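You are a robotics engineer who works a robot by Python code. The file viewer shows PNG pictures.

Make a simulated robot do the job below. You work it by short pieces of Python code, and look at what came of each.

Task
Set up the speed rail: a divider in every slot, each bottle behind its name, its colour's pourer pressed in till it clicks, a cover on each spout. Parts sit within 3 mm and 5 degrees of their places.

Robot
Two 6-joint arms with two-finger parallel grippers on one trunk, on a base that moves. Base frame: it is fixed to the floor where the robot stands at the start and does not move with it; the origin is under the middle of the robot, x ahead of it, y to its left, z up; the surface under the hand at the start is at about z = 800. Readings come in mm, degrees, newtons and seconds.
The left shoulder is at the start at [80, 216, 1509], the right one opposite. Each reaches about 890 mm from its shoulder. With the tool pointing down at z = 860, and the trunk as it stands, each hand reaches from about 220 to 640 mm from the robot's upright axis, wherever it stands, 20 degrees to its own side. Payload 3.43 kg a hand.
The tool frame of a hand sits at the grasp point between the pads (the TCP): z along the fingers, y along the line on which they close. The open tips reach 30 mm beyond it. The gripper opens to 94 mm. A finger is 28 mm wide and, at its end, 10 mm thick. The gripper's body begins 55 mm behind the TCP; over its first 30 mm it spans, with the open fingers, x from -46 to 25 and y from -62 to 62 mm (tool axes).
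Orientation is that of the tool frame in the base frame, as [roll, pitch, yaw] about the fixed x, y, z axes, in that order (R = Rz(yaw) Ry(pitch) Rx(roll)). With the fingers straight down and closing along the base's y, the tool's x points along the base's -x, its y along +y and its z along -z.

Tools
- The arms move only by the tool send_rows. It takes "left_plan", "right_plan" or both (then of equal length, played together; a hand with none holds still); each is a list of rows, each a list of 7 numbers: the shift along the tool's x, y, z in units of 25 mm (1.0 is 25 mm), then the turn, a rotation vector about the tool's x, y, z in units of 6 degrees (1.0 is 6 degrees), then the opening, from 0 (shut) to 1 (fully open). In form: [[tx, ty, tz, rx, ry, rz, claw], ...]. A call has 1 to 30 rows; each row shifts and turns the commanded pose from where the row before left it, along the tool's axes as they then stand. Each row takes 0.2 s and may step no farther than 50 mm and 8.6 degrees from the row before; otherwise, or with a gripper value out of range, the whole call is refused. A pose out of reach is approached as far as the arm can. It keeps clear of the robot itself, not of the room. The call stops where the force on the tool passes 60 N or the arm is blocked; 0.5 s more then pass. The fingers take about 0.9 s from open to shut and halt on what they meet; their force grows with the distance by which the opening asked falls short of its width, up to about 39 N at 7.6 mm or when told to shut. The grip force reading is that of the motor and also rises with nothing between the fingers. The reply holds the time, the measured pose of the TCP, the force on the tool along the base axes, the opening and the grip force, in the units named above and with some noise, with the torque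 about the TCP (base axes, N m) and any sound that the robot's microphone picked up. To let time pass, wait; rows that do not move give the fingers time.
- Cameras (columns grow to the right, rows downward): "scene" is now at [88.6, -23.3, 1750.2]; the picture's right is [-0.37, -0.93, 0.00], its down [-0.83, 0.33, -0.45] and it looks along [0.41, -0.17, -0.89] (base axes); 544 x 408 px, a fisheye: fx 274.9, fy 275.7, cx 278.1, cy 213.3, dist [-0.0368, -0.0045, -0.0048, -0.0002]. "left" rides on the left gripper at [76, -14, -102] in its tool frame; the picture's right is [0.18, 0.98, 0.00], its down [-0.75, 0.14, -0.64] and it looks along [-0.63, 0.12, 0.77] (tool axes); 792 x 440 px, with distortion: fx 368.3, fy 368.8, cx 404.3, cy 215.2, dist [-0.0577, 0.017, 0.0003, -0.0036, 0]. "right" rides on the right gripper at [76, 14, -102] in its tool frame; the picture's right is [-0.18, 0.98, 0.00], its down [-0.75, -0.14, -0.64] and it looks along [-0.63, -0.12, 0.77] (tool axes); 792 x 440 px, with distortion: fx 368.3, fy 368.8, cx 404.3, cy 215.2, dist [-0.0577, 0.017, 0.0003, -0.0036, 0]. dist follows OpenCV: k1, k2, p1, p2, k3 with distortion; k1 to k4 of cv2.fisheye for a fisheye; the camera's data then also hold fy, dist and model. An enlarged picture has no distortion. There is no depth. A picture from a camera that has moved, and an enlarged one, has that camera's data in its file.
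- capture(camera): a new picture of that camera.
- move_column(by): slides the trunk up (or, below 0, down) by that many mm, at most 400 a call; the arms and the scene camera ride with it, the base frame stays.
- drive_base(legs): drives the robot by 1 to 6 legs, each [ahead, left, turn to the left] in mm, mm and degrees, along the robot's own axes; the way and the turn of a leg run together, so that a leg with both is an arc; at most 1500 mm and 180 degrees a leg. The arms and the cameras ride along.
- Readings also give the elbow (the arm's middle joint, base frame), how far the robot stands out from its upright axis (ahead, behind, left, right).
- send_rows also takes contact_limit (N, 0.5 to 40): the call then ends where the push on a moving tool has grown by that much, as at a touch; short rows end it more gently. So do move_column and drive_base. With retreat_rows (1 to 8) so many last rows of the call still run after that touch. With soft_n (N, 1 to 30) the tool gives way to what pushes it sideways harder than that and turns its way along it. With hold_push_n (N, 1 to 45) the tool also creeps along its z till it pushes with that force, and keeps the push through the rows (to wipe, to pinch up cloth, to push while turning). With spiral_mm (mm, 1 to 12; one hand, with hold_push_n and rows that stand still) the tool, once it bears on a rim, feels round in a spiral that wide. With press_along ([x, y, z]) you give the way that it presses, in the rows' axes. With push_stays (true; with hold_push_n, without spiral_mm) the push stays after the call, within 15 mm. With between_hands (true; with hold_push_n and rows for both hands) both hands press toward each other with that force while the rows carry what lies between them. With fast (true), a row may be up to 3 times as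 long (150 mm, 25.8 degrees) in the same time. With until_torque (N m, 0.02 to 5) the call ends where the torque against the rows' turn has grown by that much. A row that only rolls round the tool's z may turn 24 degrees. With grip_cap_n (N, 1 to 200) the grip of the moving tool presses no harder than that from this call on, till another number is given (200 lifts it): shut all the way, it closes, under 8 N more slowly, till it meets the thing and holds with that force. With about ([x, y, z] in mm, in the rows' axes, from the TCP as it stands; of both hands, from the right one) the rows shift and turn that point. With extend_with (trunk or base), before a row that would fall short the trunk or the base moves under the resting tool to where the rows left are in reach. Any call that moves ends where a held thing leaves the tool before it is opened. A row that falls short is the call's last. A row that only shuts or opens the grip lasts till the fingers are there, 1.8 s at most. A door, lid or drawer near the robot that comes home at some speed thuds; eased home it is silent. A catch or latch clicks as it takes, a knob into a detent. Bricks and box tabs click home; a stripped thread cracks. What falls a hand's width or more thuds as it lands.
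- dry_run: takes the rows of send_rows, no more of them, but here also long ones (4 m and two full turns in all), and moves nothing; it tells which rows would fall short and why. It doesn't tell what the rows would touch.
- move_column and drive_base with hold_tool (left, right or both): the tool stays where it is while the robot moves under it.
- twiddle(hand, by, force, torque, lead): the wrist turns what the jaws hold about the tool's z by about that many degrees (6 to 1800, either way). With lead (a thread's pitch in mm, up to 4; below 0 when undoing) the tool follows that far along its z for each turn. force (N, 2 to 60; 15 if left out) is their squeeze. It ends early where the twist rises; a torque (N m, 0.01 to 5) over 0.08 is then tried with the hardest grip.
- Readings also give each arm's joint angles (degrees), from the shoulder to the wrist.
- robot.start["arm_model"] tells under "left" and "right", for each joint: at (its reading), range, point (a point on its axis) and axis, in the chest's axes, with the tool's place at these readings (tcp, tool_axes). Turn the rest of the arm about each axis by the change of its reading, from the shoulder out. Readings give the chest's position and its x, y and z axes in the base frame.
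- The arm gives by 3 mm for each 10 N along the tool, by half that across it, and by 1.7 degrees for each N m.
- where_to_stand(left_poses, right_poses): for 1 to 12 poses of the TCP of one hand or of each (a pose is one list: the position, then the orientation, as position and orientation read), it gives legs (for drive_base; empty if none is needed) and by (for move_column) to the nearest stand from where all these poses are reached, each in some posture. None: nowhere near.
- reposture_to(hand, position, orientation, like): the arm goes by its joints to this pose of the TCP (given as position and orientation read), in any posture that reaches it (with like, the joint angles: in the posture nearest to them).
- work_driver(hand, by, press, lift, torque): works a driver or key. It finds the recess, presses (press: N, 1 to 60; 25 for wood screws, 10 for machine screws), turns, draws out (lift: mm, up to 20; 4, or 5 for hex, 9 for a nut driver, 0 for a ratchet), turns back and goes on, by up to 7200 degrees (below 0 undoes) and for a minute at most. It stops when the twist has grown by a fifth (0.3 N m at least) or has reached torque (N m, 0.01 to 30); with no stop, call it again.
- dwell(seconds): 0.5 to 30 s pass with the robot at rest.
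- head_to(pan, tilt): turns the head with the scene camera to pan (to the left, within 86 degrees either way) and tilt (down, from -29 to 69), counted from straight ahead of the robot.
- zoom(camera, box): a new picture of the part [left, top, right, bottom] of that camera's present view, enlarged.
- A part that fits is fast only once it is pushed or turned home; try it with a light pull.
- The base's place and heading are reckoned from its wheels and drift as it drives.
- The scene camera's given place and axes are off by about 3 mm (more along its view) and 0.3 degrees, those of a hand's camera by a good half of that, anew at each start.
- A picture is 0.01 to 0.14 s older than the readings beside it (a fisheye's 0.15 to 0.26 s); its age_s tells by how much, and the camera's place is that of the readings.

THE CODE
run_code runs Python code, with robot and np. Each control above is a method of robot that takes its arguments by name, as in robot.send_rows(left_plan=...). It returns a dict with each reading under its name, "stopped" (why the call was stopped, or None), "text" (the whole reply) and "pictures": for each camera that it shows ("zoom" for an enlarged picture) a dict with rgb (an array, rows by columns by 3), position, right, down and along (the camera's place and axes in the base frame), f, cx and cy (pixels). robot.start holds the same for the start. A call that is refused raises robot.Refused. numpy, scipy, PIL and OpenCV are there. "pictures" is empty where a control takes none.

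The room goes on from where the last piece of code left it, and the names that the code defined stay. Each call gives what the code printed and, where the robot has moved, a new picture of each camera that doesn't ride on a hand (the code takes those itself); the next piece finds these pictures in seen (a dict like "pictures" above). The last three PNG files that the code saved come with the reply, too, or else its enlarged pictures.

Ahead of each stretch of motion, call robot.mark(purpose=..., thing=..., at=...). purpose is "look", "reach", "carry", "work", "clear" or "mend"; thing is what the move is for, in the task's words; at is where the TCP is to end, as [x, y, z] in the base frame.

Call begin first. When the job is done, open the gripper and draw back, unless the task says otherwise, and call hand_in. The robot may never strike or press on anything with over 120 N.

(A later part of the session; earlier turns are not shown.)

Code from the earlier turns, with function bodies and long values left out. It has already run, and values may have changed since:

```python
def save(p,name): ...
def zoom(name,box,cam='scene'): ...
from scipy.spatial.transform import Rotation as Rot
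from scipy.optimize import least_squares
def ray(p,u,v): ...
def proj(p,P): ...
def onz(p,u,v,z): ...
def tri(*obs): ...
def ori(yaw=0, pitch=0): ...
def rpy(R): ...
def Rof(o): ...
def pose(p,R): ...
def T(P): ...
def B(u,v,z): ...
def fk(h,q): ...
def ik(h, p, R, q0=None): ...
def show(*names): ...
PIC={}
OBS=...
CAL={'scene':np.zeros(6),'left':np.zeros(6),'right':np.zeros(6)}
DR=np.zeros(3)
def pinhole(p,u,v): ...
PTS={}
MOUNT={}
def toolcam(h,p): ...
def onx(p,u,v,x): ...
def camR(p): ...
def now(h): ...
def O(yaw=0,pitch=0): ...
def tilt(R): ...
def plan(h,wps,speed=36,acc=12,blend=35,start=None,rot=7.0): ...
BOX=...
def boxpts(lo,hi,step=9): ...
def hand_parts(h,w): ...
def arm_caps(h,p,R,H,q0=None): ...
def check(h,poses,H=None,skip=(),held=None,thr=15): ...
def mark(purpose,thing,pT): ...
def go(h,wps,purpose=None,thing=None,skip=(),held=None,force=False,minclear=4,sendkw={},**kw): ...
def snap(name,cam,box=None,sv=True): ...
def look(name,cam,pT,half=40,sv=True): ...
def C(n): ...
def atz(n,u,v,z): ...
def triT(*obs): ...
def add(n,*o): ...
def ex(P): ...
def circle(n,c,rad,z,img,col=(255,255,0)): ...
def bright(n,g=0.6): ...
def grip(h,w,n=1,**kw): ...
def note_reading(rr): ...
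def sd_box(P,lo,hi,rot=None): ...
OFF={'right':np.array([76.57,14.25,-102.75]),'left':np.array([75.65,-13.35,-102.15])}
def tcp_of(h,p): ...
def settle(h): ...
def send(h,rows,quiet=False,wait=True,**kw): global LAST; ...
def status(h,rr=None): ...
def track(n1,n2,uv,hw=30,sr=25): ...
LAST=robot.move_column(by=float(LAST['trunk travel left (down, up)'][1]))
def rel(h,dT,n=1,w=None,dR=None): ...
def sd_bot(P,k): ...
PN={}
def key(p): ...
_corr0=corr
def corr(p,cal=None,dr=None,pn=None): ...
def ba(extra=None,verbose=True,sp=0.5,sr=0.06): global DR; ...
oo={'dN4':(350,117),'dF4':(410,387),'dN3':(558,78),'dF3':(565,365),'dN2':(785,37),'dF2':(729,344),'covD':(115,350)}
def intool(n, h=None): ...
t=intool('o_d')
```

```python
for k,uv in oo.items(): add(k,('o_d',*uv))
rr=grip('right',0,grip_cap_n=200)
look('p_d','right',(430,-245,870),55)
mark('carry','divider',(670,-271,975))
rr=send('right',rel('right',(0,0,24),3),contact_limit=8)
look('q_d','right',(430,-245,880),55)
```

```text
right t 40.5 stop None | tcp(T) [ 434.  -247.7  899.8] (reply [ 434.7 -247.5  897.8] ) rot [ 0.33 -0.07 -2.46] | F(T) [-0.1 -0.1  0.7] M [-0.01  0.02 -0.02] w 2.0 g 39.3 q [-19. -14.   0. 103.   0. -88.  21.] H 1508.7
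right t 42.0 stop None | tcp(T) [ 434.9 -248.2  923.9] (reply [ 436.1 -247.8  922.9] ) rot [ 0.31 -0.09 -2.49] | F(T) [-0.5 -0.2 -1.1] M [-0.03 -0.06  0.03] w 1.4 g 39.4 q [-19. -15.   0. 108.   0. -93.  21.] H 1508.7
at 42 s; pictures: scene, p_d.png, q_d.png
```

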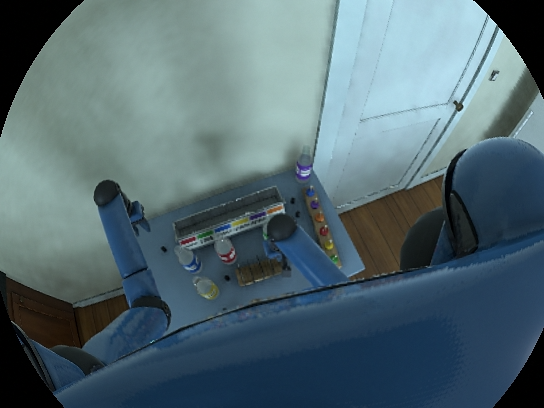

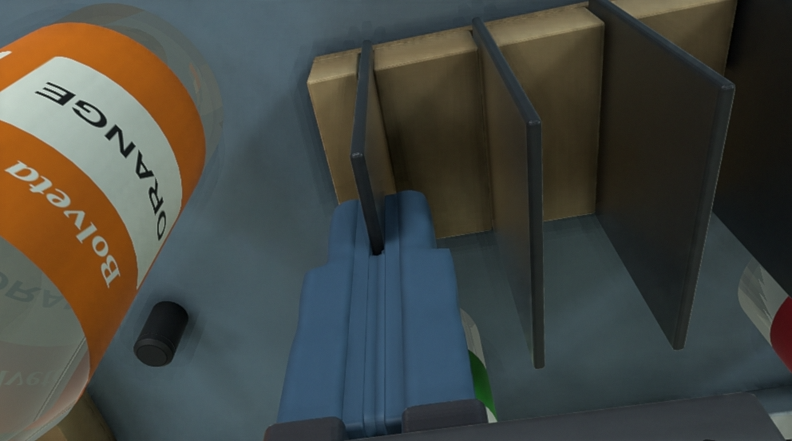

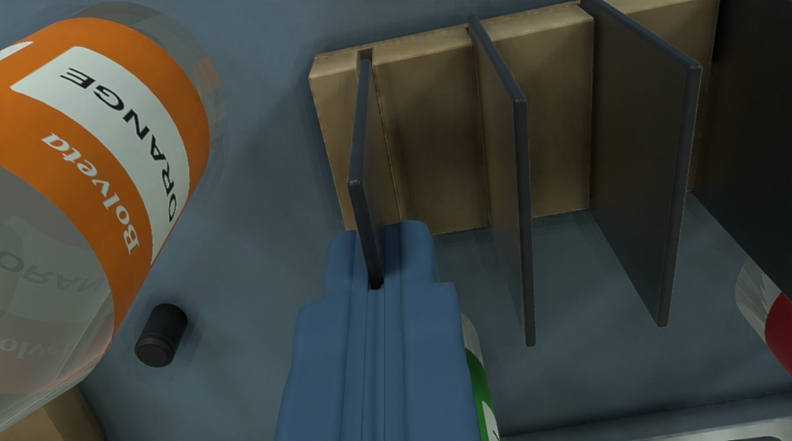

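```python
zr=871.2
for n,pts in (('k2',[(657,286),(671,286),(745,272),(760,272),(645,323),(745,309),(700,335),(64,431),(95,402)]),('d_C',[(552,33),(567,35),(638,51),(654,52),(538,81),(637,99),(540,108)]),
              ('c_L',[(403,55),(438,62),(646,108),(672,114),(108,2),(150,9)]),
              ('0Lrail1',[(281,82),(311,82),(504,84),(533,84),(725,86),(753,86),(380,295),(403,295),(573,297),(597,297),(76,81),(199,293),(400,69)]),('0Lrail2',[(247,82),(276,82),(470,84),(499,84),(262,297),(287,297),(458,299),(483,299),(705,87),(662,299),(400,70),(65,296),(90,296)])):
    print(n,[tuple(atz(n,*p,zr)[:2].round(1).tolist()) for p in pts])
snap('q_z','right',[330,0,470,150])
```

```text
k2 [(697.6, -276.7), (697.9, -275.2), (697.6, -268.2), (697.9, -266.7), (702.4, -276.7), (702.5, -266.5), (705.3, -270.2), (705.8, -343.1), (701.9, -338.1)]
d_C [(697.8, -5.5), (697.7, -4.1), (697.9, 2.9), (697.7, 4.4), (702.4, -5.5), (702.4, 4.4), (705.0, -4.6)]
c_L [(701.8, -71.7), (701.8, -63.0), (702.1, -4.7), (702.1, 3.6), (702.0, -139.3), (701.9, -130.1)]
0Lrail1 [(634.9, -275.7), (634.9, -266.5), (635.1, -207.4), (635.0, -198.5), (635.3, -139.5), (635.2, -130.9), (702.7, -275.3), (702.6, -267.3), (703.0, -207.8), (703.0, -199.3), (635.0, -338.5), (702.3, -338.5), (631.1, -237.6)]
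0Lrail2 [(635.6, -71.8), (635.5, -63.0), (635.7, -4.2), (635.7, 4.6), (703.2, -71.8), (703.2, -63.2), (703.6, -3.9), (703.5, 4.8), (636.1, 67.3), (703.2, 66.8), (632.0, -25.5), (703.3, -140.0), (703.2, -131.3)]
at 42 s; pictures: q_z.png
```

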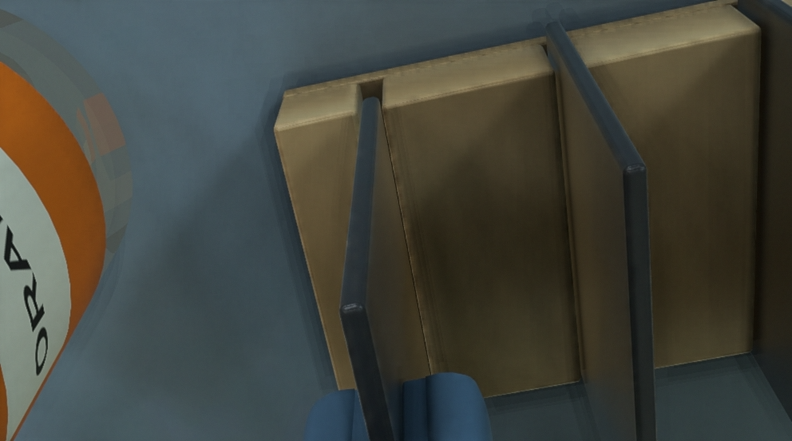

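```python
t=intool('q_z'); a=onz(t,353,307,7.4); print(a, onx(t,372,98,a[0]))
SLOT=[0.0,-67.6,-135.5,-203.4,-271.4]; UC=668.5
BOX['rail']=([631,-343,800],[706,72,871.2]); BOX['divs']=([-33,-38,800],[33,72,893],((435.8,-179.4),-2.4))
helddiv=boxpts([-33,-1.5,7],[34,1.5,98],8)
rr=go('right',[((437,-246,1008),),((490,-196,1008),O(-1,0)),((590,-200,1000),O(0,0)),((UC+1,SLOT[4]+6,1000),O(-.1,0)),((UC+1,SLOT[4],976),)],held=helddiv,skip=(('held','table'),),blend=30)
snap('r_R','right'); snap('r_z','right',[300,0,480,100])
```

```text
[33.51  0.47  7.4 ] [33.51  0.54 96.26]
 rows 14 close: {('held', 'rail'): (6.8, 13)} | ik err 0.0 q6 min -108.9 q4 75.0 119.0 q7 8.0 25.0
right t 45.1 stop None | tcp(T) [ 670.  -271.4  976.8] (reply [ 669.9 -272.5  976.3] ) rot [ 0.03  0.31 -0.29] | F(T) [ 0.2 -0.2 -0.7] M [ 0.01 -0.04 -0.02] w 1.4 g 38.9 q [ -7.  22.   0.  74.   0. -96.   8.] H 1508.7
at 45 s; pictures: scene, r_R.png, r_z.png
```

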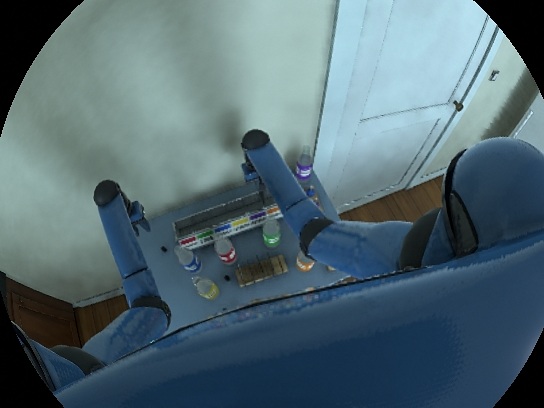

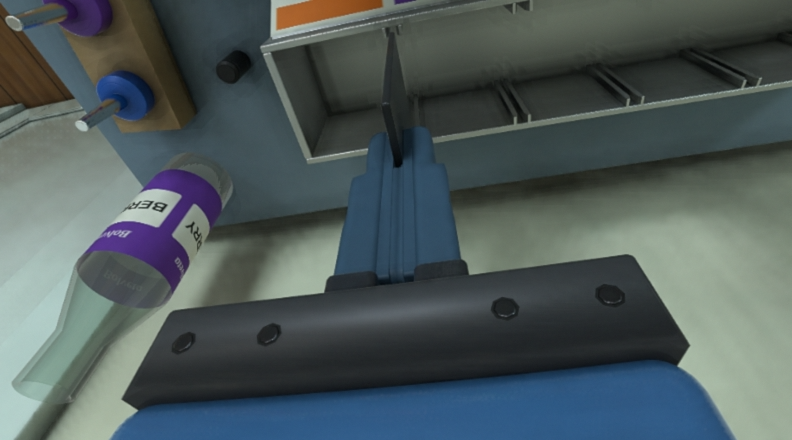

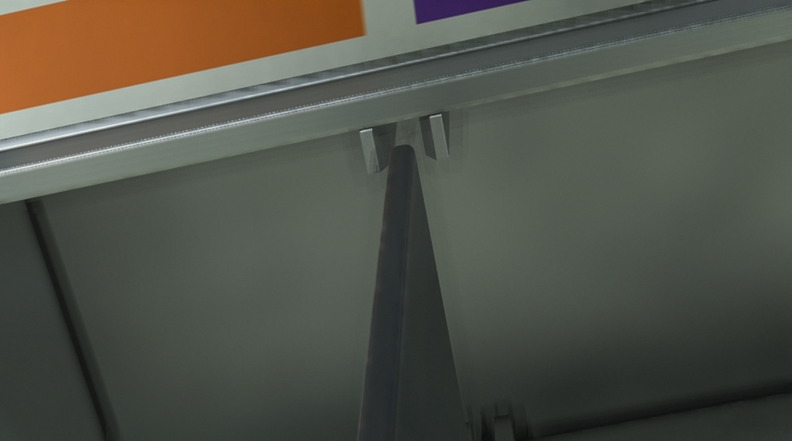

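```python
t=intool('r_z'); zt=976.5-871.2
w1,w2=onz(t,366,129,zt),onz(t,436,115,zt); print(w1,w2,(w1+w2)/2, onz(t,373,174,zt),onz(t,443,158,zt))
for zb in (94,96.3,98): print(zb,onz(t,403,146,zb))
print('wall line',onz(t,30,200,zt),onz(t,790,41,zt))
t2=intool('r_R'); print('far wall',onz(t2,313,158,zt),onz(t2,516,123,zt),onz(t2,528,121,zt),onz(t2,629,105,zt),onz(t2,641,103,zt))
```

```text
[ 34.12  -4.18 105.3 ] [ 34.08   4.46 105.3 ] [ 34.1    0.14 105.3 ] [ 29.02  -4.43 105.3 ] [ 29.23   4.4  105.3 ]
94 [33.99  0.64 94.  ]
96.3 [33.47  0.48 96.3 ]
98 [33.09  0.36 98.  ]
wall line [ 33.9  -47.09 105.3 ] [ 34.22  46.88 105.3 ]
far wall [-33.79 -66.17 105.3 ] [-32.7   64.23 105.3 ] [-32.63  71.56 105.3 ] [-32.47 132.53 105.3 ] [-32.38 139.68 105.3 ]
at 45 s; pictures: none, as the robot has not moved
```

```python
mark('carry','divider',(670,-271.5,899))
rr=send('right',rel('right',(0.4,-0.3,-5))+rel('right',(0,0,-80),8),contact_limit=6)
snap('s_R','right')
```

```text
right t 49.0 stop stopped in row 9 (right hand): the force on the tool changed by as much as was asked; the commanded pose now lies on the row's line, as far along as the tool got | tcp(T) [ 669.5 -272.7  900.5] (reply [ 670.7 -272.1  899.6] ) rot [ 0.05  0.35 -0.25] | F(T) [0.6 1.7 2.4] M [0.09 0.   0.05] w 1.9 g 39.0 q [ -7.  24.   0.  57.   0. -81.   7.] H 1508.1
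    ["stopped in row 9 (right hand): the force on the tool changed by as much as was asked; the commanded pose now lies on the row's line, as far along as the tool got"]
at 49 s; pictures: scene, s_R.png
```

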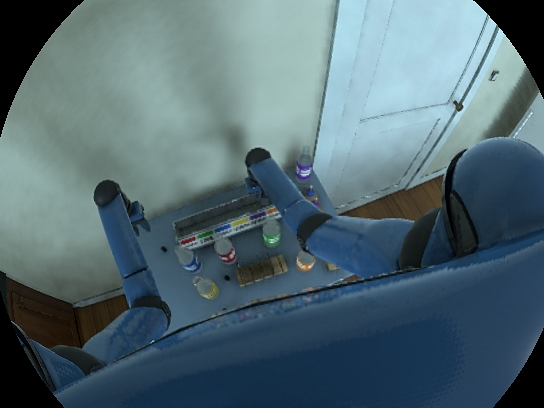

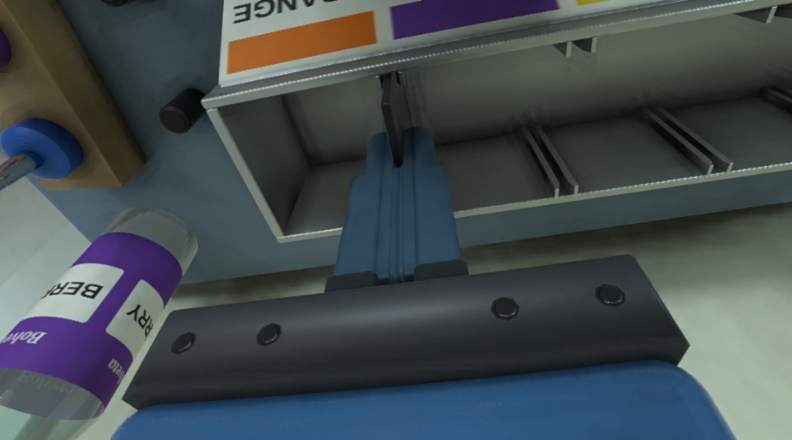

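```python
def onu(n,u,v,U):
    o,d=ray(C(n),u,v); o=T(o); d=T(d); return o+d*(U-o[0])/d[0]
print(onu('k2',125,169,702.4),onu('k2',400,120,702.4),onu('j_B',325,27,702.4))
mark('work','divider',(670,-272,899))
rr=send('right',rel('right',(0,0,-6),2),contact_limit=15)
snap('t_z','right',[330,40,470,180])
```

```text
[ 702.4  -338.2   807.85] [ 702.4  -288.96  808.89] [ 702.4  -338.    806.98]
right t 49.8 stop None | tcp(T) [ 669.7 -272.   900.6] (reply [ 670.2 -272.   899.3] ) rot [ 0.07 -0.07 -0.36] | F(T) [-1.7  1.  13.8] M [0.06 0.03 0.  ] w 1.7 g 39.1 q [ -7.  24.   0.  56.   0. -80.   7.] H 1509.9
at 50 s; pictures: scene, t_z.png
```

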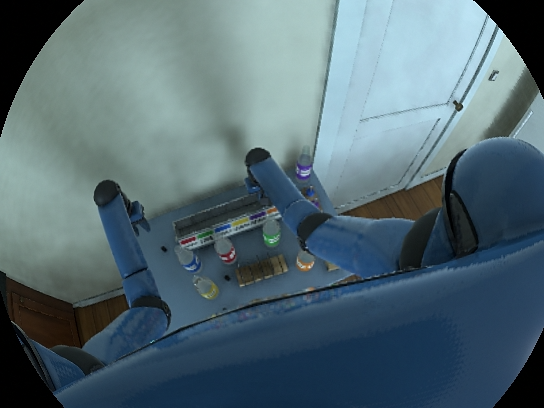

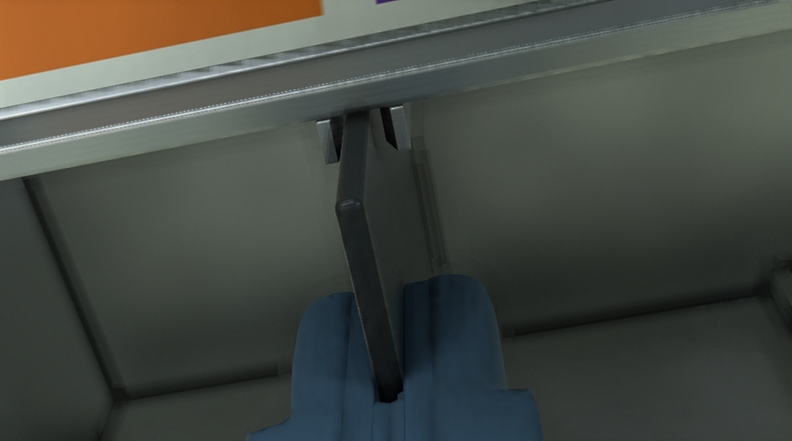

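```python
BOX['d5']=([635,SLOT[4]-2,800],[702,SLOT[4]+2,893])
mark('clear','divider',(670,-272,935))
rr=send('right',rel('right',(0,0,4),1,w=22)+rel('right',(0,0,0),1,w=22),quiet=True)
d=[(T(PTS[f'dF{i}'])+T(PTS[f'dN{i}']))/2 for i in range(5)]; print(np.round(d,1))
rr=go('right',[((668,-271,965),),((600,-195,978),),((490,-200,975),O(-2,0)),((d[3][0],d[3][1],965),O(-2.5,0)),((d[3][0],d[3][1],930),O(-2.5,0),22)],'reach','divider',skip=(('finger','d5'),('finger','rail')),blend=30)
look('u_d','right',(435,-205,885),45)
```

```text
[[ 438.8 -110.5  892.7]
 [ 437.4 -144.9  892.7]
 [ 436.  -179.5  892.7]
 [ 434.5 -214.1  892.7]
 [ 433.1 -249.   892.7]]
 rows 13 close: {('finger', 'lime'): (14.3, 7), ('finger', 'divs'): (7.0, 12)} | ik err 0.0 q6 min -102.9 q4 60.0 112.0 q7 8.0 28.0
right t 53.8 stop None | tcp(T) [ 436.6 -213.8  930.9] (reply [ 436.8 -213.1  930.9] ) rot [-0.07 -0.29 -2.47] | F(T) [-0.1 -0.6 -0.5] M [ 0.02 -0.03  0.02] w 21.7 g 0.0 q [-26. -12.   0. 107.  -0. -94.  28.] H 1507.9
at 54 s; pictures: scene, u_d.png
```

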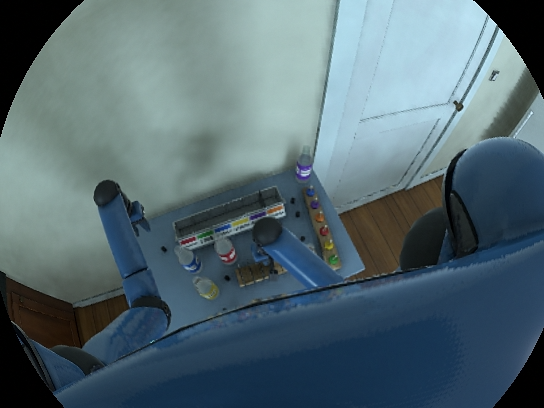

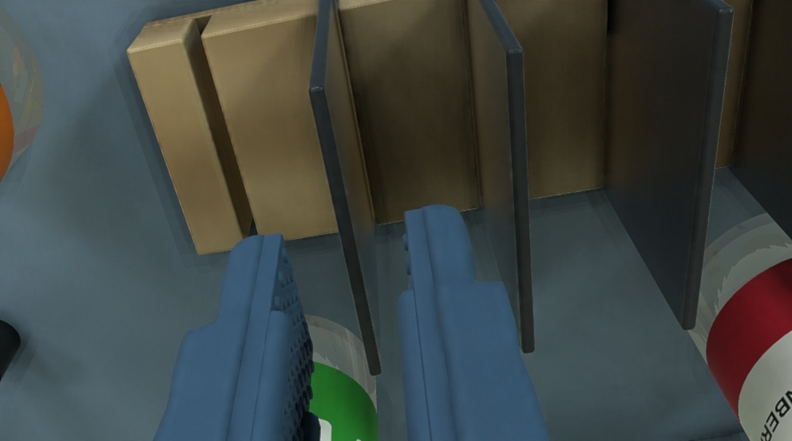

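```python
YC={'right':0.5,'left':0.0}
def toolpt(n,u,v,zw):
    h=PIC[n]['cam']; p,R=tcp_of(h,PIC[n]); o,d=ray(intool(n),u,v); ow=p+R@o; dw=R@d; s=(zw-ow[2])/dw[2]; return o+s*d
def worldpt(n,u,v,zw):
    h=PIC[n]['cam']; p,R=tcp_of(h,PIC[n]); X=toolpt(n,u,v,zw)-[0,YC[h],0]; return T(p+R@X)
def pick_div(h,n,near,far):
    a,b=worldpt(n,*near,892.7),worldpt(n,*far,892.7); c=(a+b)/2; yaw=np.degrees(np.arctan2(b[1]-a[1],b[0]-a[0])); print('divider',c,'len',np.linalg.norm(b-a).round(1),'yaw',yaw.round(2))
    go(h,[((c[0],c[1],900),O(yaw,0),16)],'reach','divider',speed=18,acc=9,skip=(('finger','divs'),('body','divs')))
    grip(h,0,grip_cap_n=200); return c
c=pick_div('right','u_d',(317,88),(375,374))
mark('carry','divider',(UC,SLOT[3],976))
rr=send('right',rel('right',(0,0,18),2),contact_limit=8)
assert rr['stopped'] is None and 0.5<rr['right_width']<4
BOX['divs']=([-33,-3,800],[33,72,893],((435.8,-179.4),-2.4))
rr=go('right',[((c[0],c[1],1008),),((490,-196,1008),O(-1,0)),((UC,SLOT[3],1005),O(-.1,0)),((UC,SLOT[3],976),)],held=helddiv,skip=(('held','table'),),blend=30)
snap('v_z','right',[300,0,480,100]); snap('v_y','right',[330,40,470,180])
```

```text
divider [ 434.5  -214.36  892.7 ] len 65.4 yaw -2.93
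 rows 4 close: {} | ik err 0.0 q6 min -93.5 q4 102.0 106.0 q7 28.0 29.0
right t 55.0 stop None | tcp(T) [ 434.6 -213.6  899.5] (reply [ 433.5 -214.5  898.6] ) rot [-0.02  0.45 -2.89] | F(T) [-0.1 -0.8 -0.6] M [-0.02 -0.03  0.04] w 16.6 g 0.1 q [-26. -12.   0. 101.   0. -89.  28.] H 1507.9
right t 55.8 stop None | tcp(T) [ 434.  -213.9  899. ] (reply [ 433.1 -214.8  896.4] ) rot [-0.03  0.46 -2.89] | F(T) [ 0.4 -0.4 -1. ] M [-0.   -0.01  0.  ] w 1.5 g 39.2 q [-26. -12.   0. 101.   0. -89.  28.] H 1507.9
right t 56.9 stop None | tcp(T) [ 433.3 -212.8  916.2] (reply [ 433.  -213.6  915.8] ) rot [ 0.17  0.35 -2.84] | F(T) [ 0.4 -0.1  0.8] M [0.01 0.01 0.02] w 1.8 g 38.7 q [-25. -13.   0. 105.   0. -92.  28.] H 1507.9
 rows 13 close: {('held', 'rail'): (6.8, 12)} | ik err 0.0 q6 min -109.2 q4 71.0 118.0 q7 15.0 29.0
right t 59.9 stop None | tcp(T) [ 669.9 -204.1  977.3] (reply [ 669.9 -205.8  977. ] ) rot [-0.45  0.05 -0.14] | F(T) [-0.7 -0.3  0. ] M [-0.   -0.01  0.04] w 1.8 g 39.0 q [-15.  24.   0.  71.  -0. -95.  15.] H 1507.9
at 60 s; pictures: scene, v_z.png, v_y.png
```

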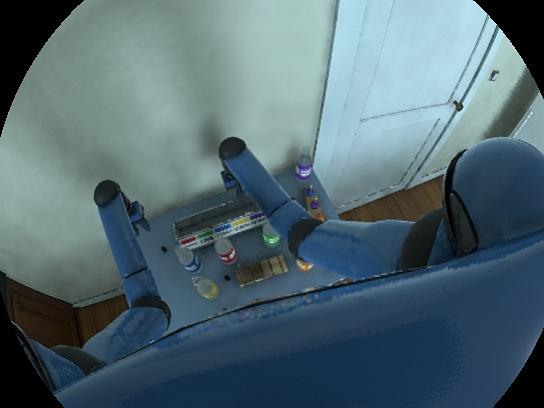

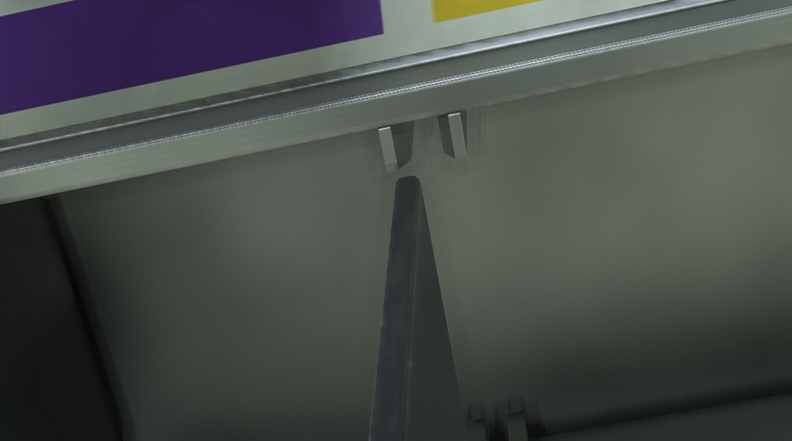

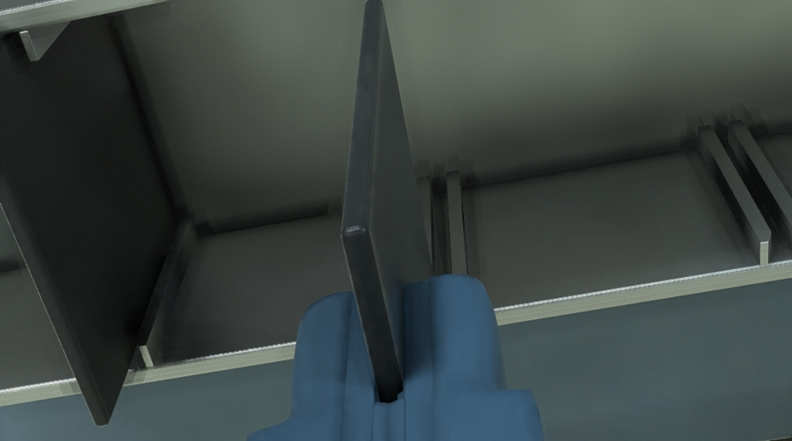

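```python
def div_corr(n,r1,r2,pb,zb=96.3):
    h=PIC[n]['cam']; w=(toolpt(n,*r1,871.2)+toolpt(n,*r2,871.2))/2; b=onz(intool(n),*pb,zb)
    dx=w[0]-1.1-b[0]; dy=w[1]-b[1]; print('slot mouth',w,'plate corner',b,'-> tool shift',round(dx,2),round(dy,2)); return dx,dy
def insert_div(h,dx,dy,k):
    p,R=now(h); dT=T(R@np.array([dx,dy,0])); dT[2]=-3
    mark('carry','divider',(T(p)[0]+dT[0],T(p)[1]+dT[1],900))
    rr=send(h,rel(h,dT)+rel(h,(0,0,-84),8),contact_limit=10)
    return rr
print(onz(intool('v_y'),353,231,7.4), onz(intool('t_z'),348,205,7.4))
dx,dy=div_corr('v_z',(384,127),(453,113),(408,177))
rr=insert_div('right',dx,dy,3)
snap('w_z','right',[330,40,470,180])
```

```text
[30.56  0.16  7.4 ] [33.34  0.25  7.4 ]
slot mouth [ 33.76   2.22 106.11] plate corner [30.07  0.38 96.3 ] -> tool shift 2.59 1.84
right t 61.5 stop stopped in row 3 (right hand): the force on the tool changed by as much as was asked; the commanded pose now lies on the row's line, as far along as the tool got | tcp(T) [ 667.4 -202.9  964.5] (reply [ 666.2 -203.3  963.4] ) rot [-0.33  0.55 -0.16] | F(T) [-0.5 -0.6  3.4] M [-0.01  0.11  0.02] w 1.8 g 39.1 q [-15.  24.   0.  68.  -0. -93.  15.] H 1507.8
    ["stopped in row 3 (right hand): the force on the tool changed by as much as was asked; the commanded pose now lies on the row's line, as far along as the tool got"]
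at 61 s; pictures: scene, w_z.png
```

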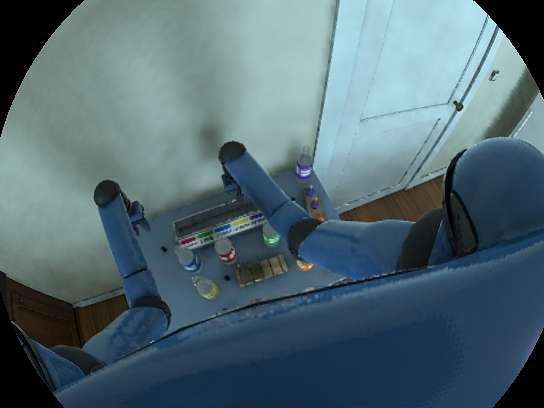

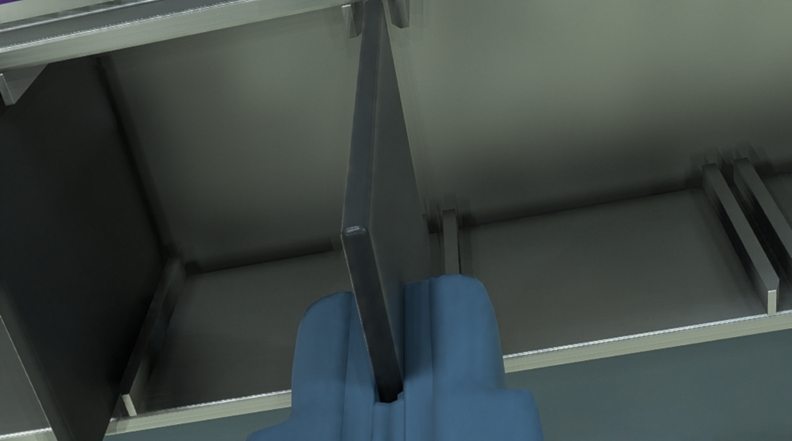

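```python
snap('x_z','right',[330,5,462,79])
```

```text
at 61 s; pictures: x_z.png
```

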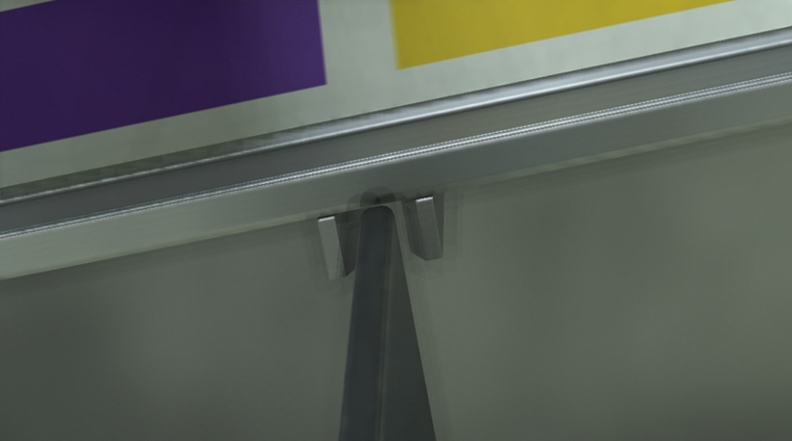

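```python
mark('carry','divider',(668.6,-203,899))
rr=send('right',rel('right',(1.3,0,2))+rel('right',(0,0,-76),8),contact_limit=10)
snap('y_z','right',[330,40,470,180])
```

```text
right t 65.3 stop stopped in row 9 (right hand): the force on the tool changed by as much as was asked; the commanded pose now lies on the row's line, as far along as the tool got | tcp(T) [ 668.7 -202.   900.9] (reply [ 668.  -204.6  899.7] ) rot [-0.23  0.37 -0.18] | F(T) [ 0.6 -0.4  1.1] M [ 0.02  0.15 -0.01] w 1.8 g 39.4 q [-15.  27.   0.  52.  -0. -80.  15.] H 1507.0
    ["stopped in row 9 (right hand): the force on the tool changed by as much as was asked; the commanded pose now lies on the row's line, as far along as the tool got"]
at 65 s; pictures: scene, y_z.png
```

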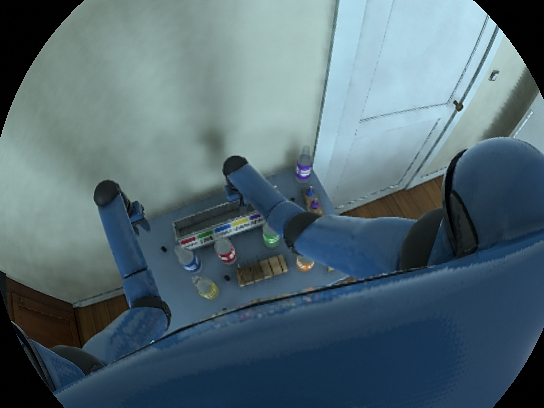

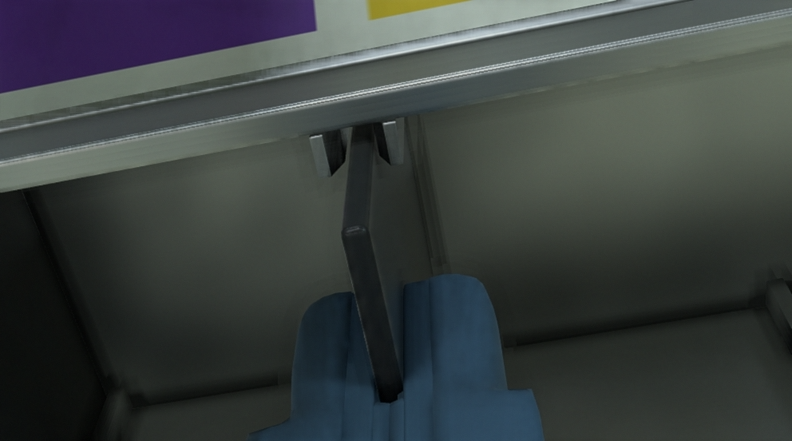

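```python
BOX['d4']=([635,SLOT[3]-2,800],[702,SLOT[3]+2,893])
def release_div(h):
    p=T(now(h)[0]); mark('clear','divider',(p[0],p[1],935))
    send(h,rel(h,(0,0,0),1,w=22),quiet=True,wait=False); return p
p=release_div('right')
rr=go('right',[((p[0],p[1],960),),((560,-180,965),),((d[2][0],d[2][1],960),O(-2.3,0)),((d[2][0],d[2][1],930),O(-2.3,0),22)],'reach','divider',skip=(('finger','d4'),('finger','rail')),blend=30)
look('z_d','right',(435,-170,885),45)
```

```text
rows 12 close: {('finger', 'divs'): (7.0, 11)} | ik err 0.0 q6 min -100.7 q4 57.0 109.0 q7 16.0 34.0
right t 69.1 stop None | tcp(T) [ 436.3 -180.8  927.9] (reply [ 436.  -180.3  929. ] ) rot [ 0.38  0.17 -2.11] | F(T) [ 0.3 -0.4  0.2] M [-0.03  0.02  0.02] w 21.6 g 0.1 q [-31. -10.   0. 104.   0. -94.  33.] H 1507.9
at 69 s; pictures: scene, z_d.png
```

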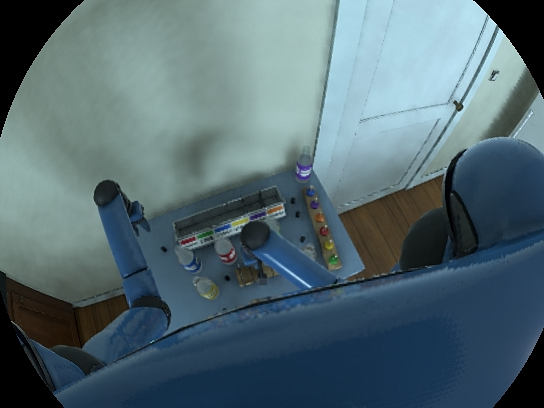

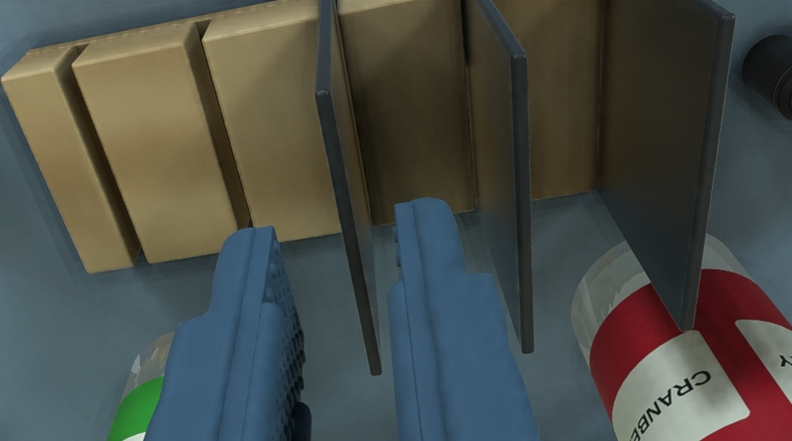

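```python
def pick_div(h,n,near,far):
    zs=892.7
    for _ in range(4):
        a,b=worldpt(n,*near,zs),worldpt(n,*far,zs); L=np.linalg.norm(b-a); hc=PIC[n]['position'][2]-zs; zs+=hc*(L-65.35)/L
    zs=0.7*zs+0.3*892.7; a,b=worldpt(n,*near,zs),worldpt(n,*far,zs)
    c=(a+b)/2; yaw=np.degrees(np.arctan2(b[1]-a[1],b[0]-a[0])); print('divider',c,'yaw',yaw.round(2))
    p,R=now(h); dy=yaw-tilt(R)[2]; R2=Rot.from_euler('z',dy if abs(dy)>.6 else 0,degrees=True).as_matrix()@R
    go(h,[((c[0],c[1],zs+7.3),R2,16)],'reach','divider',speed=18,acc=9,skip=(('finger','divs'),('body','divs')))
    grip(h,0,grip_cap_n=200); return c
c=pick_div('right','z_d',(323,92),(375,375))
mark('carry','divider',(UC,SLOT[2],973))
rr=send('right',rel('right',(0,0,18),2),contact_limit=8)
assert rr['stopped'] is None and 0.5<rr['right_width']<4
BOX['divs']=([-33,32,800],[33,72,893],((435.8,-179.4),-2.4))
rr=go('right',[((c[0],c[1]-3,995),),((560,-172,995),O(-.1,0)),((UC,SLOT[2],995),O(-.1,0)),((UC,SLOT[2],972),)],held=helddiv,skip=(('held','table'),('held','rail')),blend=30)
snap('aa_z','right',[330,5,462,79]); snap('aa_y','right',[330,40,470,180])
```

```text
divider [ 435.27 -178.98  892.37] yaw -3.0
 rows 3 close: {} | ik err 0.0 q6 min -93.0 q4 99.0 103.0 q7 34.0 35.0
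right t 70.1 stop None | tcp(T) [ 434.9 -177.6  900.7] (reply [ 435.7 -177.   899.7] ) rot [ 0.46  0.23 -3.02] | F(T) [ 0.5 -0.2  0.4] M [-0.05  0.02  0.  ] w 15.4 g 0.0 q [-31. -10.   0.  99.   0. -90.  35.] H 1507.9
right t 70.8 stop None | tcp(T) [ 435.1 -177.9  900.4] (reply [ 435.9 -177.1  899.4] ) rot [ 0.41  0.23 -3.01] | F(T) [-0.  -0.2  0.8] M [-0.05 -0.02  0.01] w 1.9 g 39.2 q [-32. -10.   0.  99.   0. -90.  35.] H 1507.9
right t 71.9 stop None | tcp(T) [ 435.9 -177.8  919.1] (reply [ 436.1 -178.2  917.6] ) rot [ 0.3   0.19 -3.13] | F(T) [ 0.9 -0.4 -0.7] M [-0.03 -0.05  0.  ] w 1.4 g 38.7 q [-32. -10.   0. 103.   0. -93.  35.] H 1507.9
 rows 12 close: {('held', 'sign'): (12.0, 11)} | ik err 0.0 q6 min -106.8 q4 64.0 114.0 q7 23.0 35.0
right t 74.7 stop None | tcp(T) [ 667.9 -137.9  972.4] (reply [ 667.8 -136.5  972. ] ) rot [-0.24 -0.    0.06] | F(T) [-0.6 -1.3 -0.1] M [-0.02  0.    0.01] w 1.4 g 39.0 q [-22.  28.   0.  64.  -0. -92.  22.] H 1507.9
at 75 s; pictures: scene, aa_z.png, aa_y.png
```

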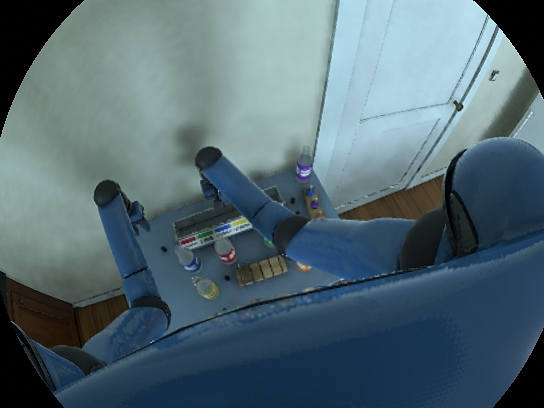

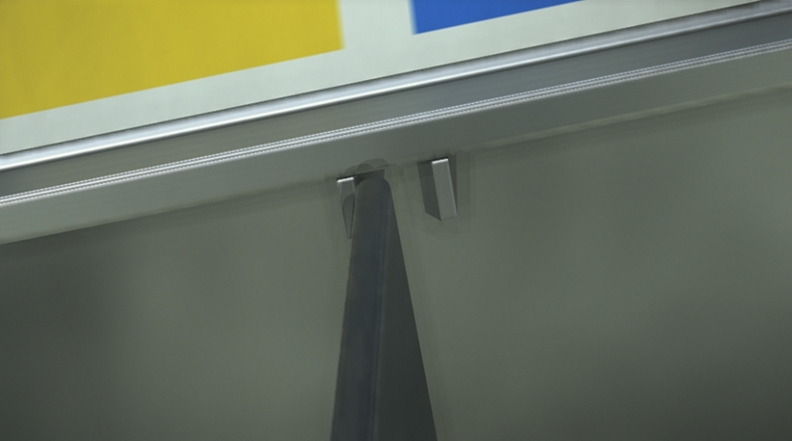

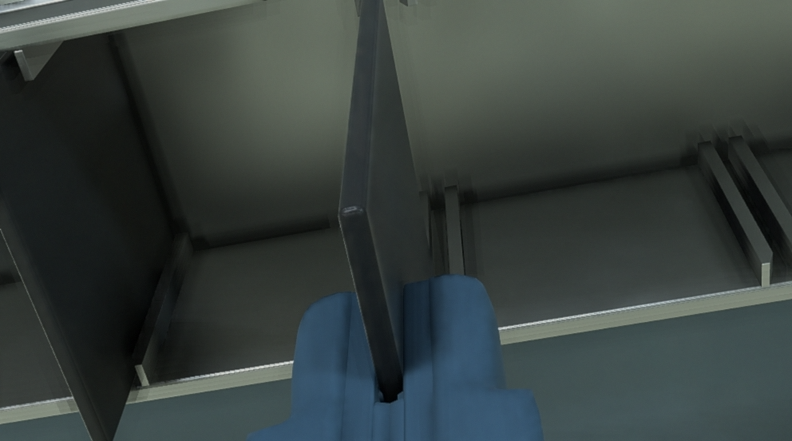

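```python
def div_corr(n,r1,r2,pb,zb=93.3):
    h=PIC[n]['cam']; w=(toolpt(n,*r1,871.2)+toolpt(n,*r2,871.2))/2; b=onz(intool(n),*pb,zb)
    dx=w[0]-1.2-b[0]; dy=w[1]-b[1]; print('slot mouth',w,'plate corner',b,'-> tool shift',round(dx,2),round(dy,2)); return dx,dy
def insert_div(h,dx,dy):
    p,R=now(h); dT=T(R@np.array([dx,dy,0])); dT[2]=-1.5
    mark('carry','divider',(T(p)[0]+dT[0],T(p)[1]+dT[1],900))
    return send(h,rel(h,dT)+rel(h,(0,0,-2))+rel(h,(0,0,-80),8),contact_limit=10)
dx,dy=div_corr('aa_z',(345,179),(440,160),(373,181))
rr=insert_div('right',dx,dy)
snap('ab_z','right',[330,40,470,180])
```

```text
slot mouth [ 31.68   1.95 101.21] plate corner [32.91  0.62 93.3 ] -> tool shift -2.42 1.33
right t 78.7 stop stopped in row 10 (right hand): the force on the tool changed by as much as was asked; the commanded pose now lies on the row's line, as far along as the tool got | tcp(T) [ 670.5 -135.   901.5] (reply [ 670.6 -135.2  900.7] ) rot [-0.19 -0.01 -0.05] | F(T) [-0.6 -0.9  1.2] M [-0.05  0.05 -0.03] w 1.4 g 38.7 q [-22.  32.   0.  43.  -0. -76.  22.] H 1508.8
    ["stopped in row 10 (right hand): the force on the tool changed by as much as was asked; the commanded pose now lies on the row's line, as far along as the tool got"]
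at 79 s; pictures: scene, ab_z.png
```

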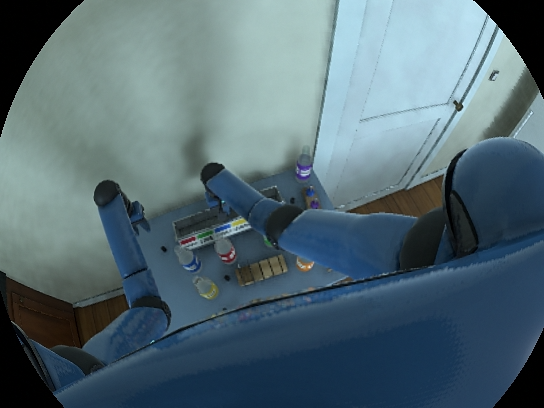

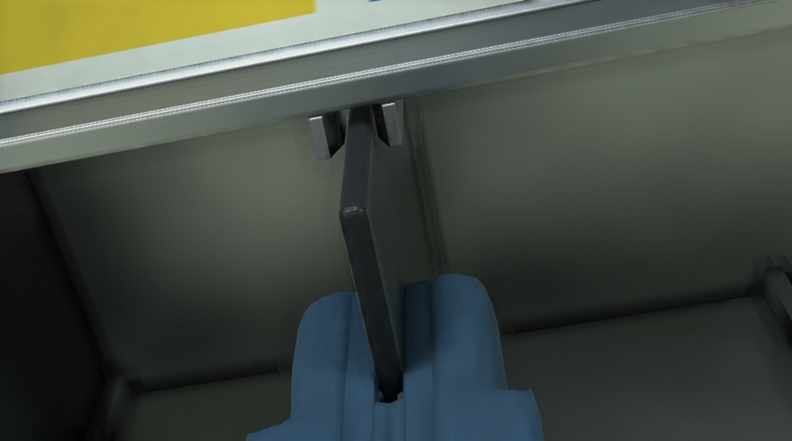

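```python
BOX['d3']=([635,SLOT[2]-2,800],[702,SLOT[2]+2,893])
p=release_div('right')
rr=go('right',[((p[0],p[1],985),),((690,-330,1050),O(0,12),40),((735.5,-473.2,1043),O(0,15),48)],'reach','Berry bottle',skip=(('finger','d3'),('finger','rail')),blend=40)
look('ac_b','right',(740,-473,985),45)
status('left')
rr=go('left',[((600,60,1045),O(0,3),24),((470,-120,1040),O(-2,3),22),((d[1][0],d[1][1],1010),O(-2.5,0),22),((d[1][0],d[1][1],930),O(-2.5,0),22)],'reach','divider',blend=35)
look('ac_d','left',(435,-135,885),45)
```

```text
rows 15 close: {} | ik err 0.0 q6 min -98.2 q4 47.0 91.0 q7 -15.0 23.0
right t 83.7 stop None | tcp(T) [ 733.8 -472.6 1042. ] (reply [ 734.7 -473.1 1041.4] ) rot [ -0.05 -15.22   0.01] | F(T) [ 0.7 -0.1  0.3] M [ 0.03 -0.01  0.01] w 47.8 g 0.1 q [ 16.  27.   0.  76.   4. -89. -15.] H 1508.2
left t 83.7 stop None | tcp(T) [ 638.1  144.6 1035.1] (reply [ 638.8  145.4 1034.2] ) rot [-0.12 -0.18  0.01] | F(T) [-0.7 -0.1 -0.1] M [-0.02 -0.01  0.01] w 32.0 g 0.0 q [   6.   17.    0.   92.    0. -109.   -6.] H 1508.2
 rows 15 close: {('finger', 'divs'): (7.0, 14)} | ik err 0.0 q6 min -112.1 q4 94.0 114.0 q7 -5.0 42.0
left t 87.1 stop None | tcp(T) [ 435.3 -144.   930. ] (reply [ 436.3 -143.9  930.4] ) rot [ 0.31  0.12 -2.4 ] | F(T) [ 0.2 -1.2  0. ] M [ 0.   -0.03  0.02] w 22.0 g 0.0 q [-44.  -1.   0.  96.  -0. -95.  42.] H 1508.2
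at 87 s; pictures: scene, ac_b.png, ac_d.png
```

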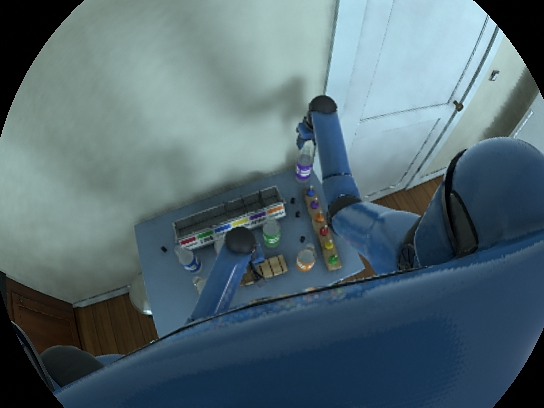

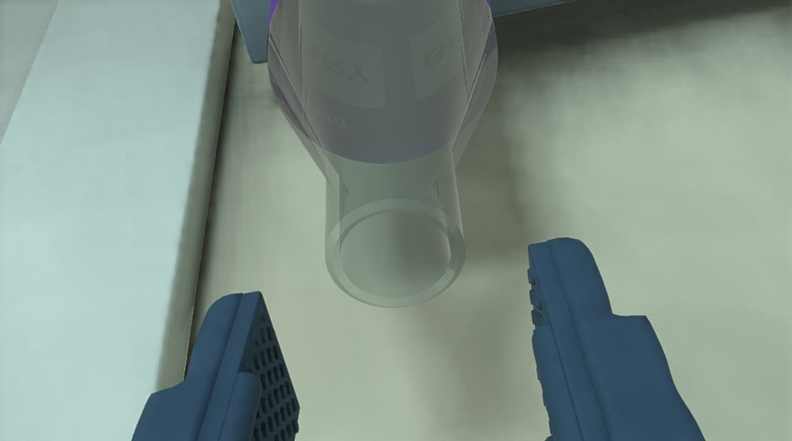

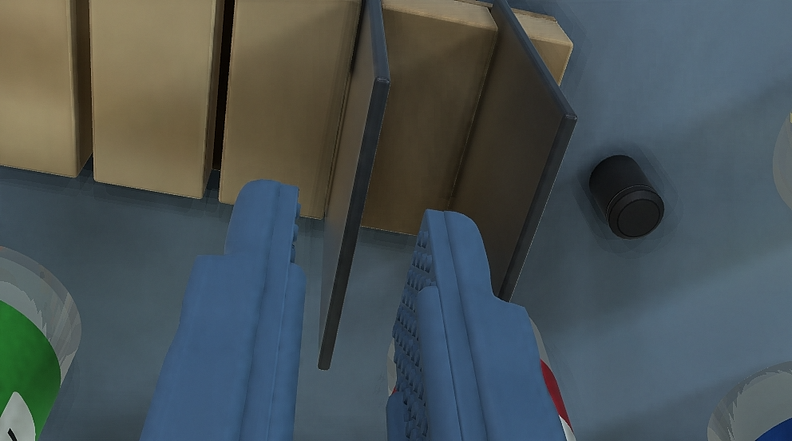

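```python
t=intool('ac_d'); a,b=onz(t,299,188,30),onz(t,427,210,30); print(a,b,(a+b)/2)
t=intool('d_C'); a2,b2=onz(t,281,163,30),onz(t,537,210,30); print(a2,b2,(a2+b2)/2)
YC['left']=float((a[1]+b[1]+a2[1]+b2[1])/4); print(YC)
print('E',worldpt('ac_d',637,217,827.4))
c=pick_div('left','ac_d',(382,81),(324,369))
mark('carry','divider',(UC,SLOT[1],973))
rr=send('left',rel('left',(0,0,18),2),contact_limit=8)
assert rr['stopped'] is None and 0.5<rr['left_width']<4
BOX['divs']=([-33,67,800],[33,72,893],((435.8,-179.4),-2.4))
rr=go('left',[((c[0],c[1]-3,1000),),((500,-152,1005),O(-.1,0)),((590,-150,1005),),((UC,SLOT[1],1003),O(-.1,0)),((UC,SLOT[1],972),)],held=helddiv,skip=(('held','table'),('held','rail')),blend=30)
snap('ad_z','left',[346,5,478,79]); snap('ad_y','left',[338,40,478,180])
```

```text
[ 12.5  -11.82  30.  ] [12.53 12.24 30.  ] [12.52  0.21 30.  ]
[ 12.95 -19.29  30.  ] [12.53 19.35 30.  ] [12.74  0.03 30.  ]
{'right': 0.5, 'left': 0.1207193093101333}
E [451.63 -57.52 827.4 ]
divider [ 436.32 -144.    892.59] yaw -2.34
 rows 3 close: {} | ik err 0.0 q6 min -93.5 q4 90.0 95.0 q7 42.0 42.0
left t 88.4 stop None | tcp(T) [ 435.5 -143.8  900.8] (reply [ 436.8 -143.   901.3] ) rot [ 0.28  0.15 -2.38] | F(T) [ 0.6  0.5 -0.7] M [ 0.01  0.01 -0.03] w 16.0 g 0.0 q [-44.  -1.   0.  90.  -0. -90.  41.] H 1508.2
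left t 89.0 stop None | tcp(T) [ 435.7 -144.   900.6] (reply [ 437.1 -143.1  901.1] ) rot [ 0.28  0.15 -2.39] | F(T) [-0.2 -0.3  0.7] M [0.   0.   0.01] w 1.6 g 39.0 q [-44.  -1.   0.  90.  -0. -90.  41.] H 1508.2
left t 90.2 stop None | tcp(T) [ 436.  -143.6  917. ] (reply [ 437.1 -143.9  917.4] ) rot [ 0.25  0.16 -2.37] | F(T) [ 0.   0.  -0.7] M [ 0.04  0.   -0.01] w 1.9 g 38.6 q [-44.  -1.   0.  94.  -0. -93.  42.] H 1508.2
 rows 14 close: {('held', 'd3'): (13.6, 8), ('held', 'sign'): (12.0, 13)} | ik err 0.0 q6 min -107.2 q4 67.0 105.0 q7 19.0 42.0
left t 93.4 stop None | tcp(T) [668.7 -67.4 971. ] (reply [671.  -67.7 971.9] ) rot [-0.14 -0.18 -0.09] | F(T) [-0.2  0.3 -0.7] M [-0.02  0.04 -0.03] w 1.9 g 38.7 q [-19.  26.   0.  67.   0. -92.  19.] H 1508.2
at 93 s; pictures: scene, ad_z.png, ad_y.png
```

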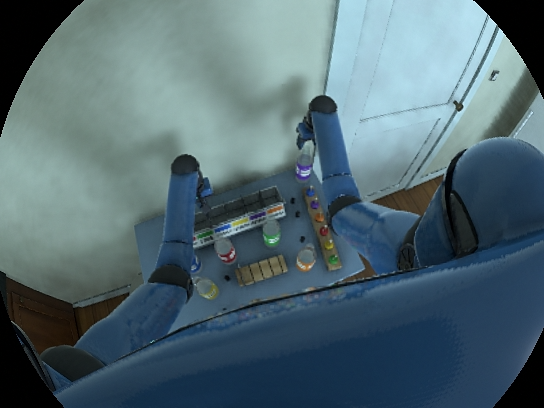

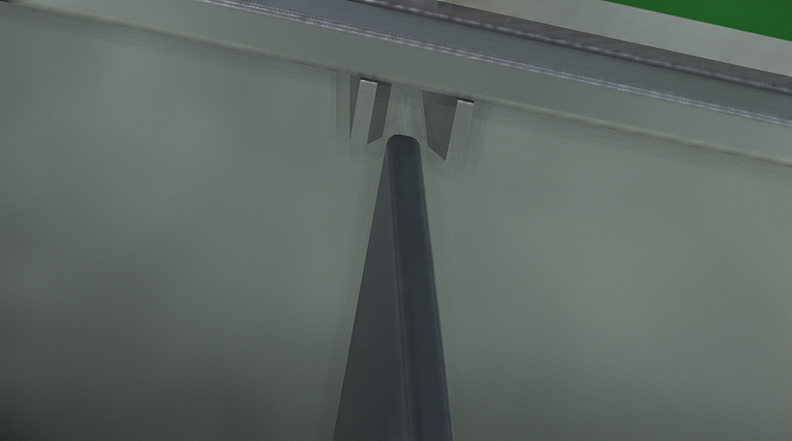

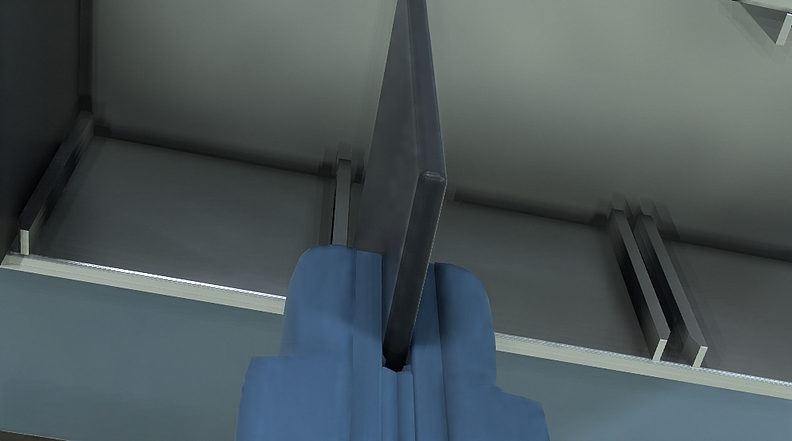

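```python
print(onz(intool('ad_y'),432,176,8))
dx,dy=div_corr('ad_z',(368,80),(466,101),(404,137),zb=94)
rr=insert_div('left',dx,dy)
snap('ae_z','left',[338,40,478,180])
```

```text
[32.34 -0.13  8.  ]
slot mouth [35.21  0.5  99.65] plate corner [32.61 -0.26 94.  ] -> tool shift 1.4 0.76
left t 97.6 stop stopped in row 10 (left hand): the force on the tool changed by as much as was asked; the commanded pose now lies on the row's line, as far along as the tool got | tcp(T) [668.1 -68.2 901.2] (reply [669.7 -69.1 900.3] ) rot [ 0.09  0.04 -0.11] | F(T) [0.3 2.4 0.2] M [0.08 0.02 0.  ] w 1.9 g 39.1 q [-19.  29.   0.  49.   0. -78.  19.] H 1508.1
    ["stopped in row 10 (left hand): the force on the tool changed by as much as was asked; the commanded pose now lies on the row's line, as far along as the tool got"]
at 98 s; pictures: scene, ae_z.png
```

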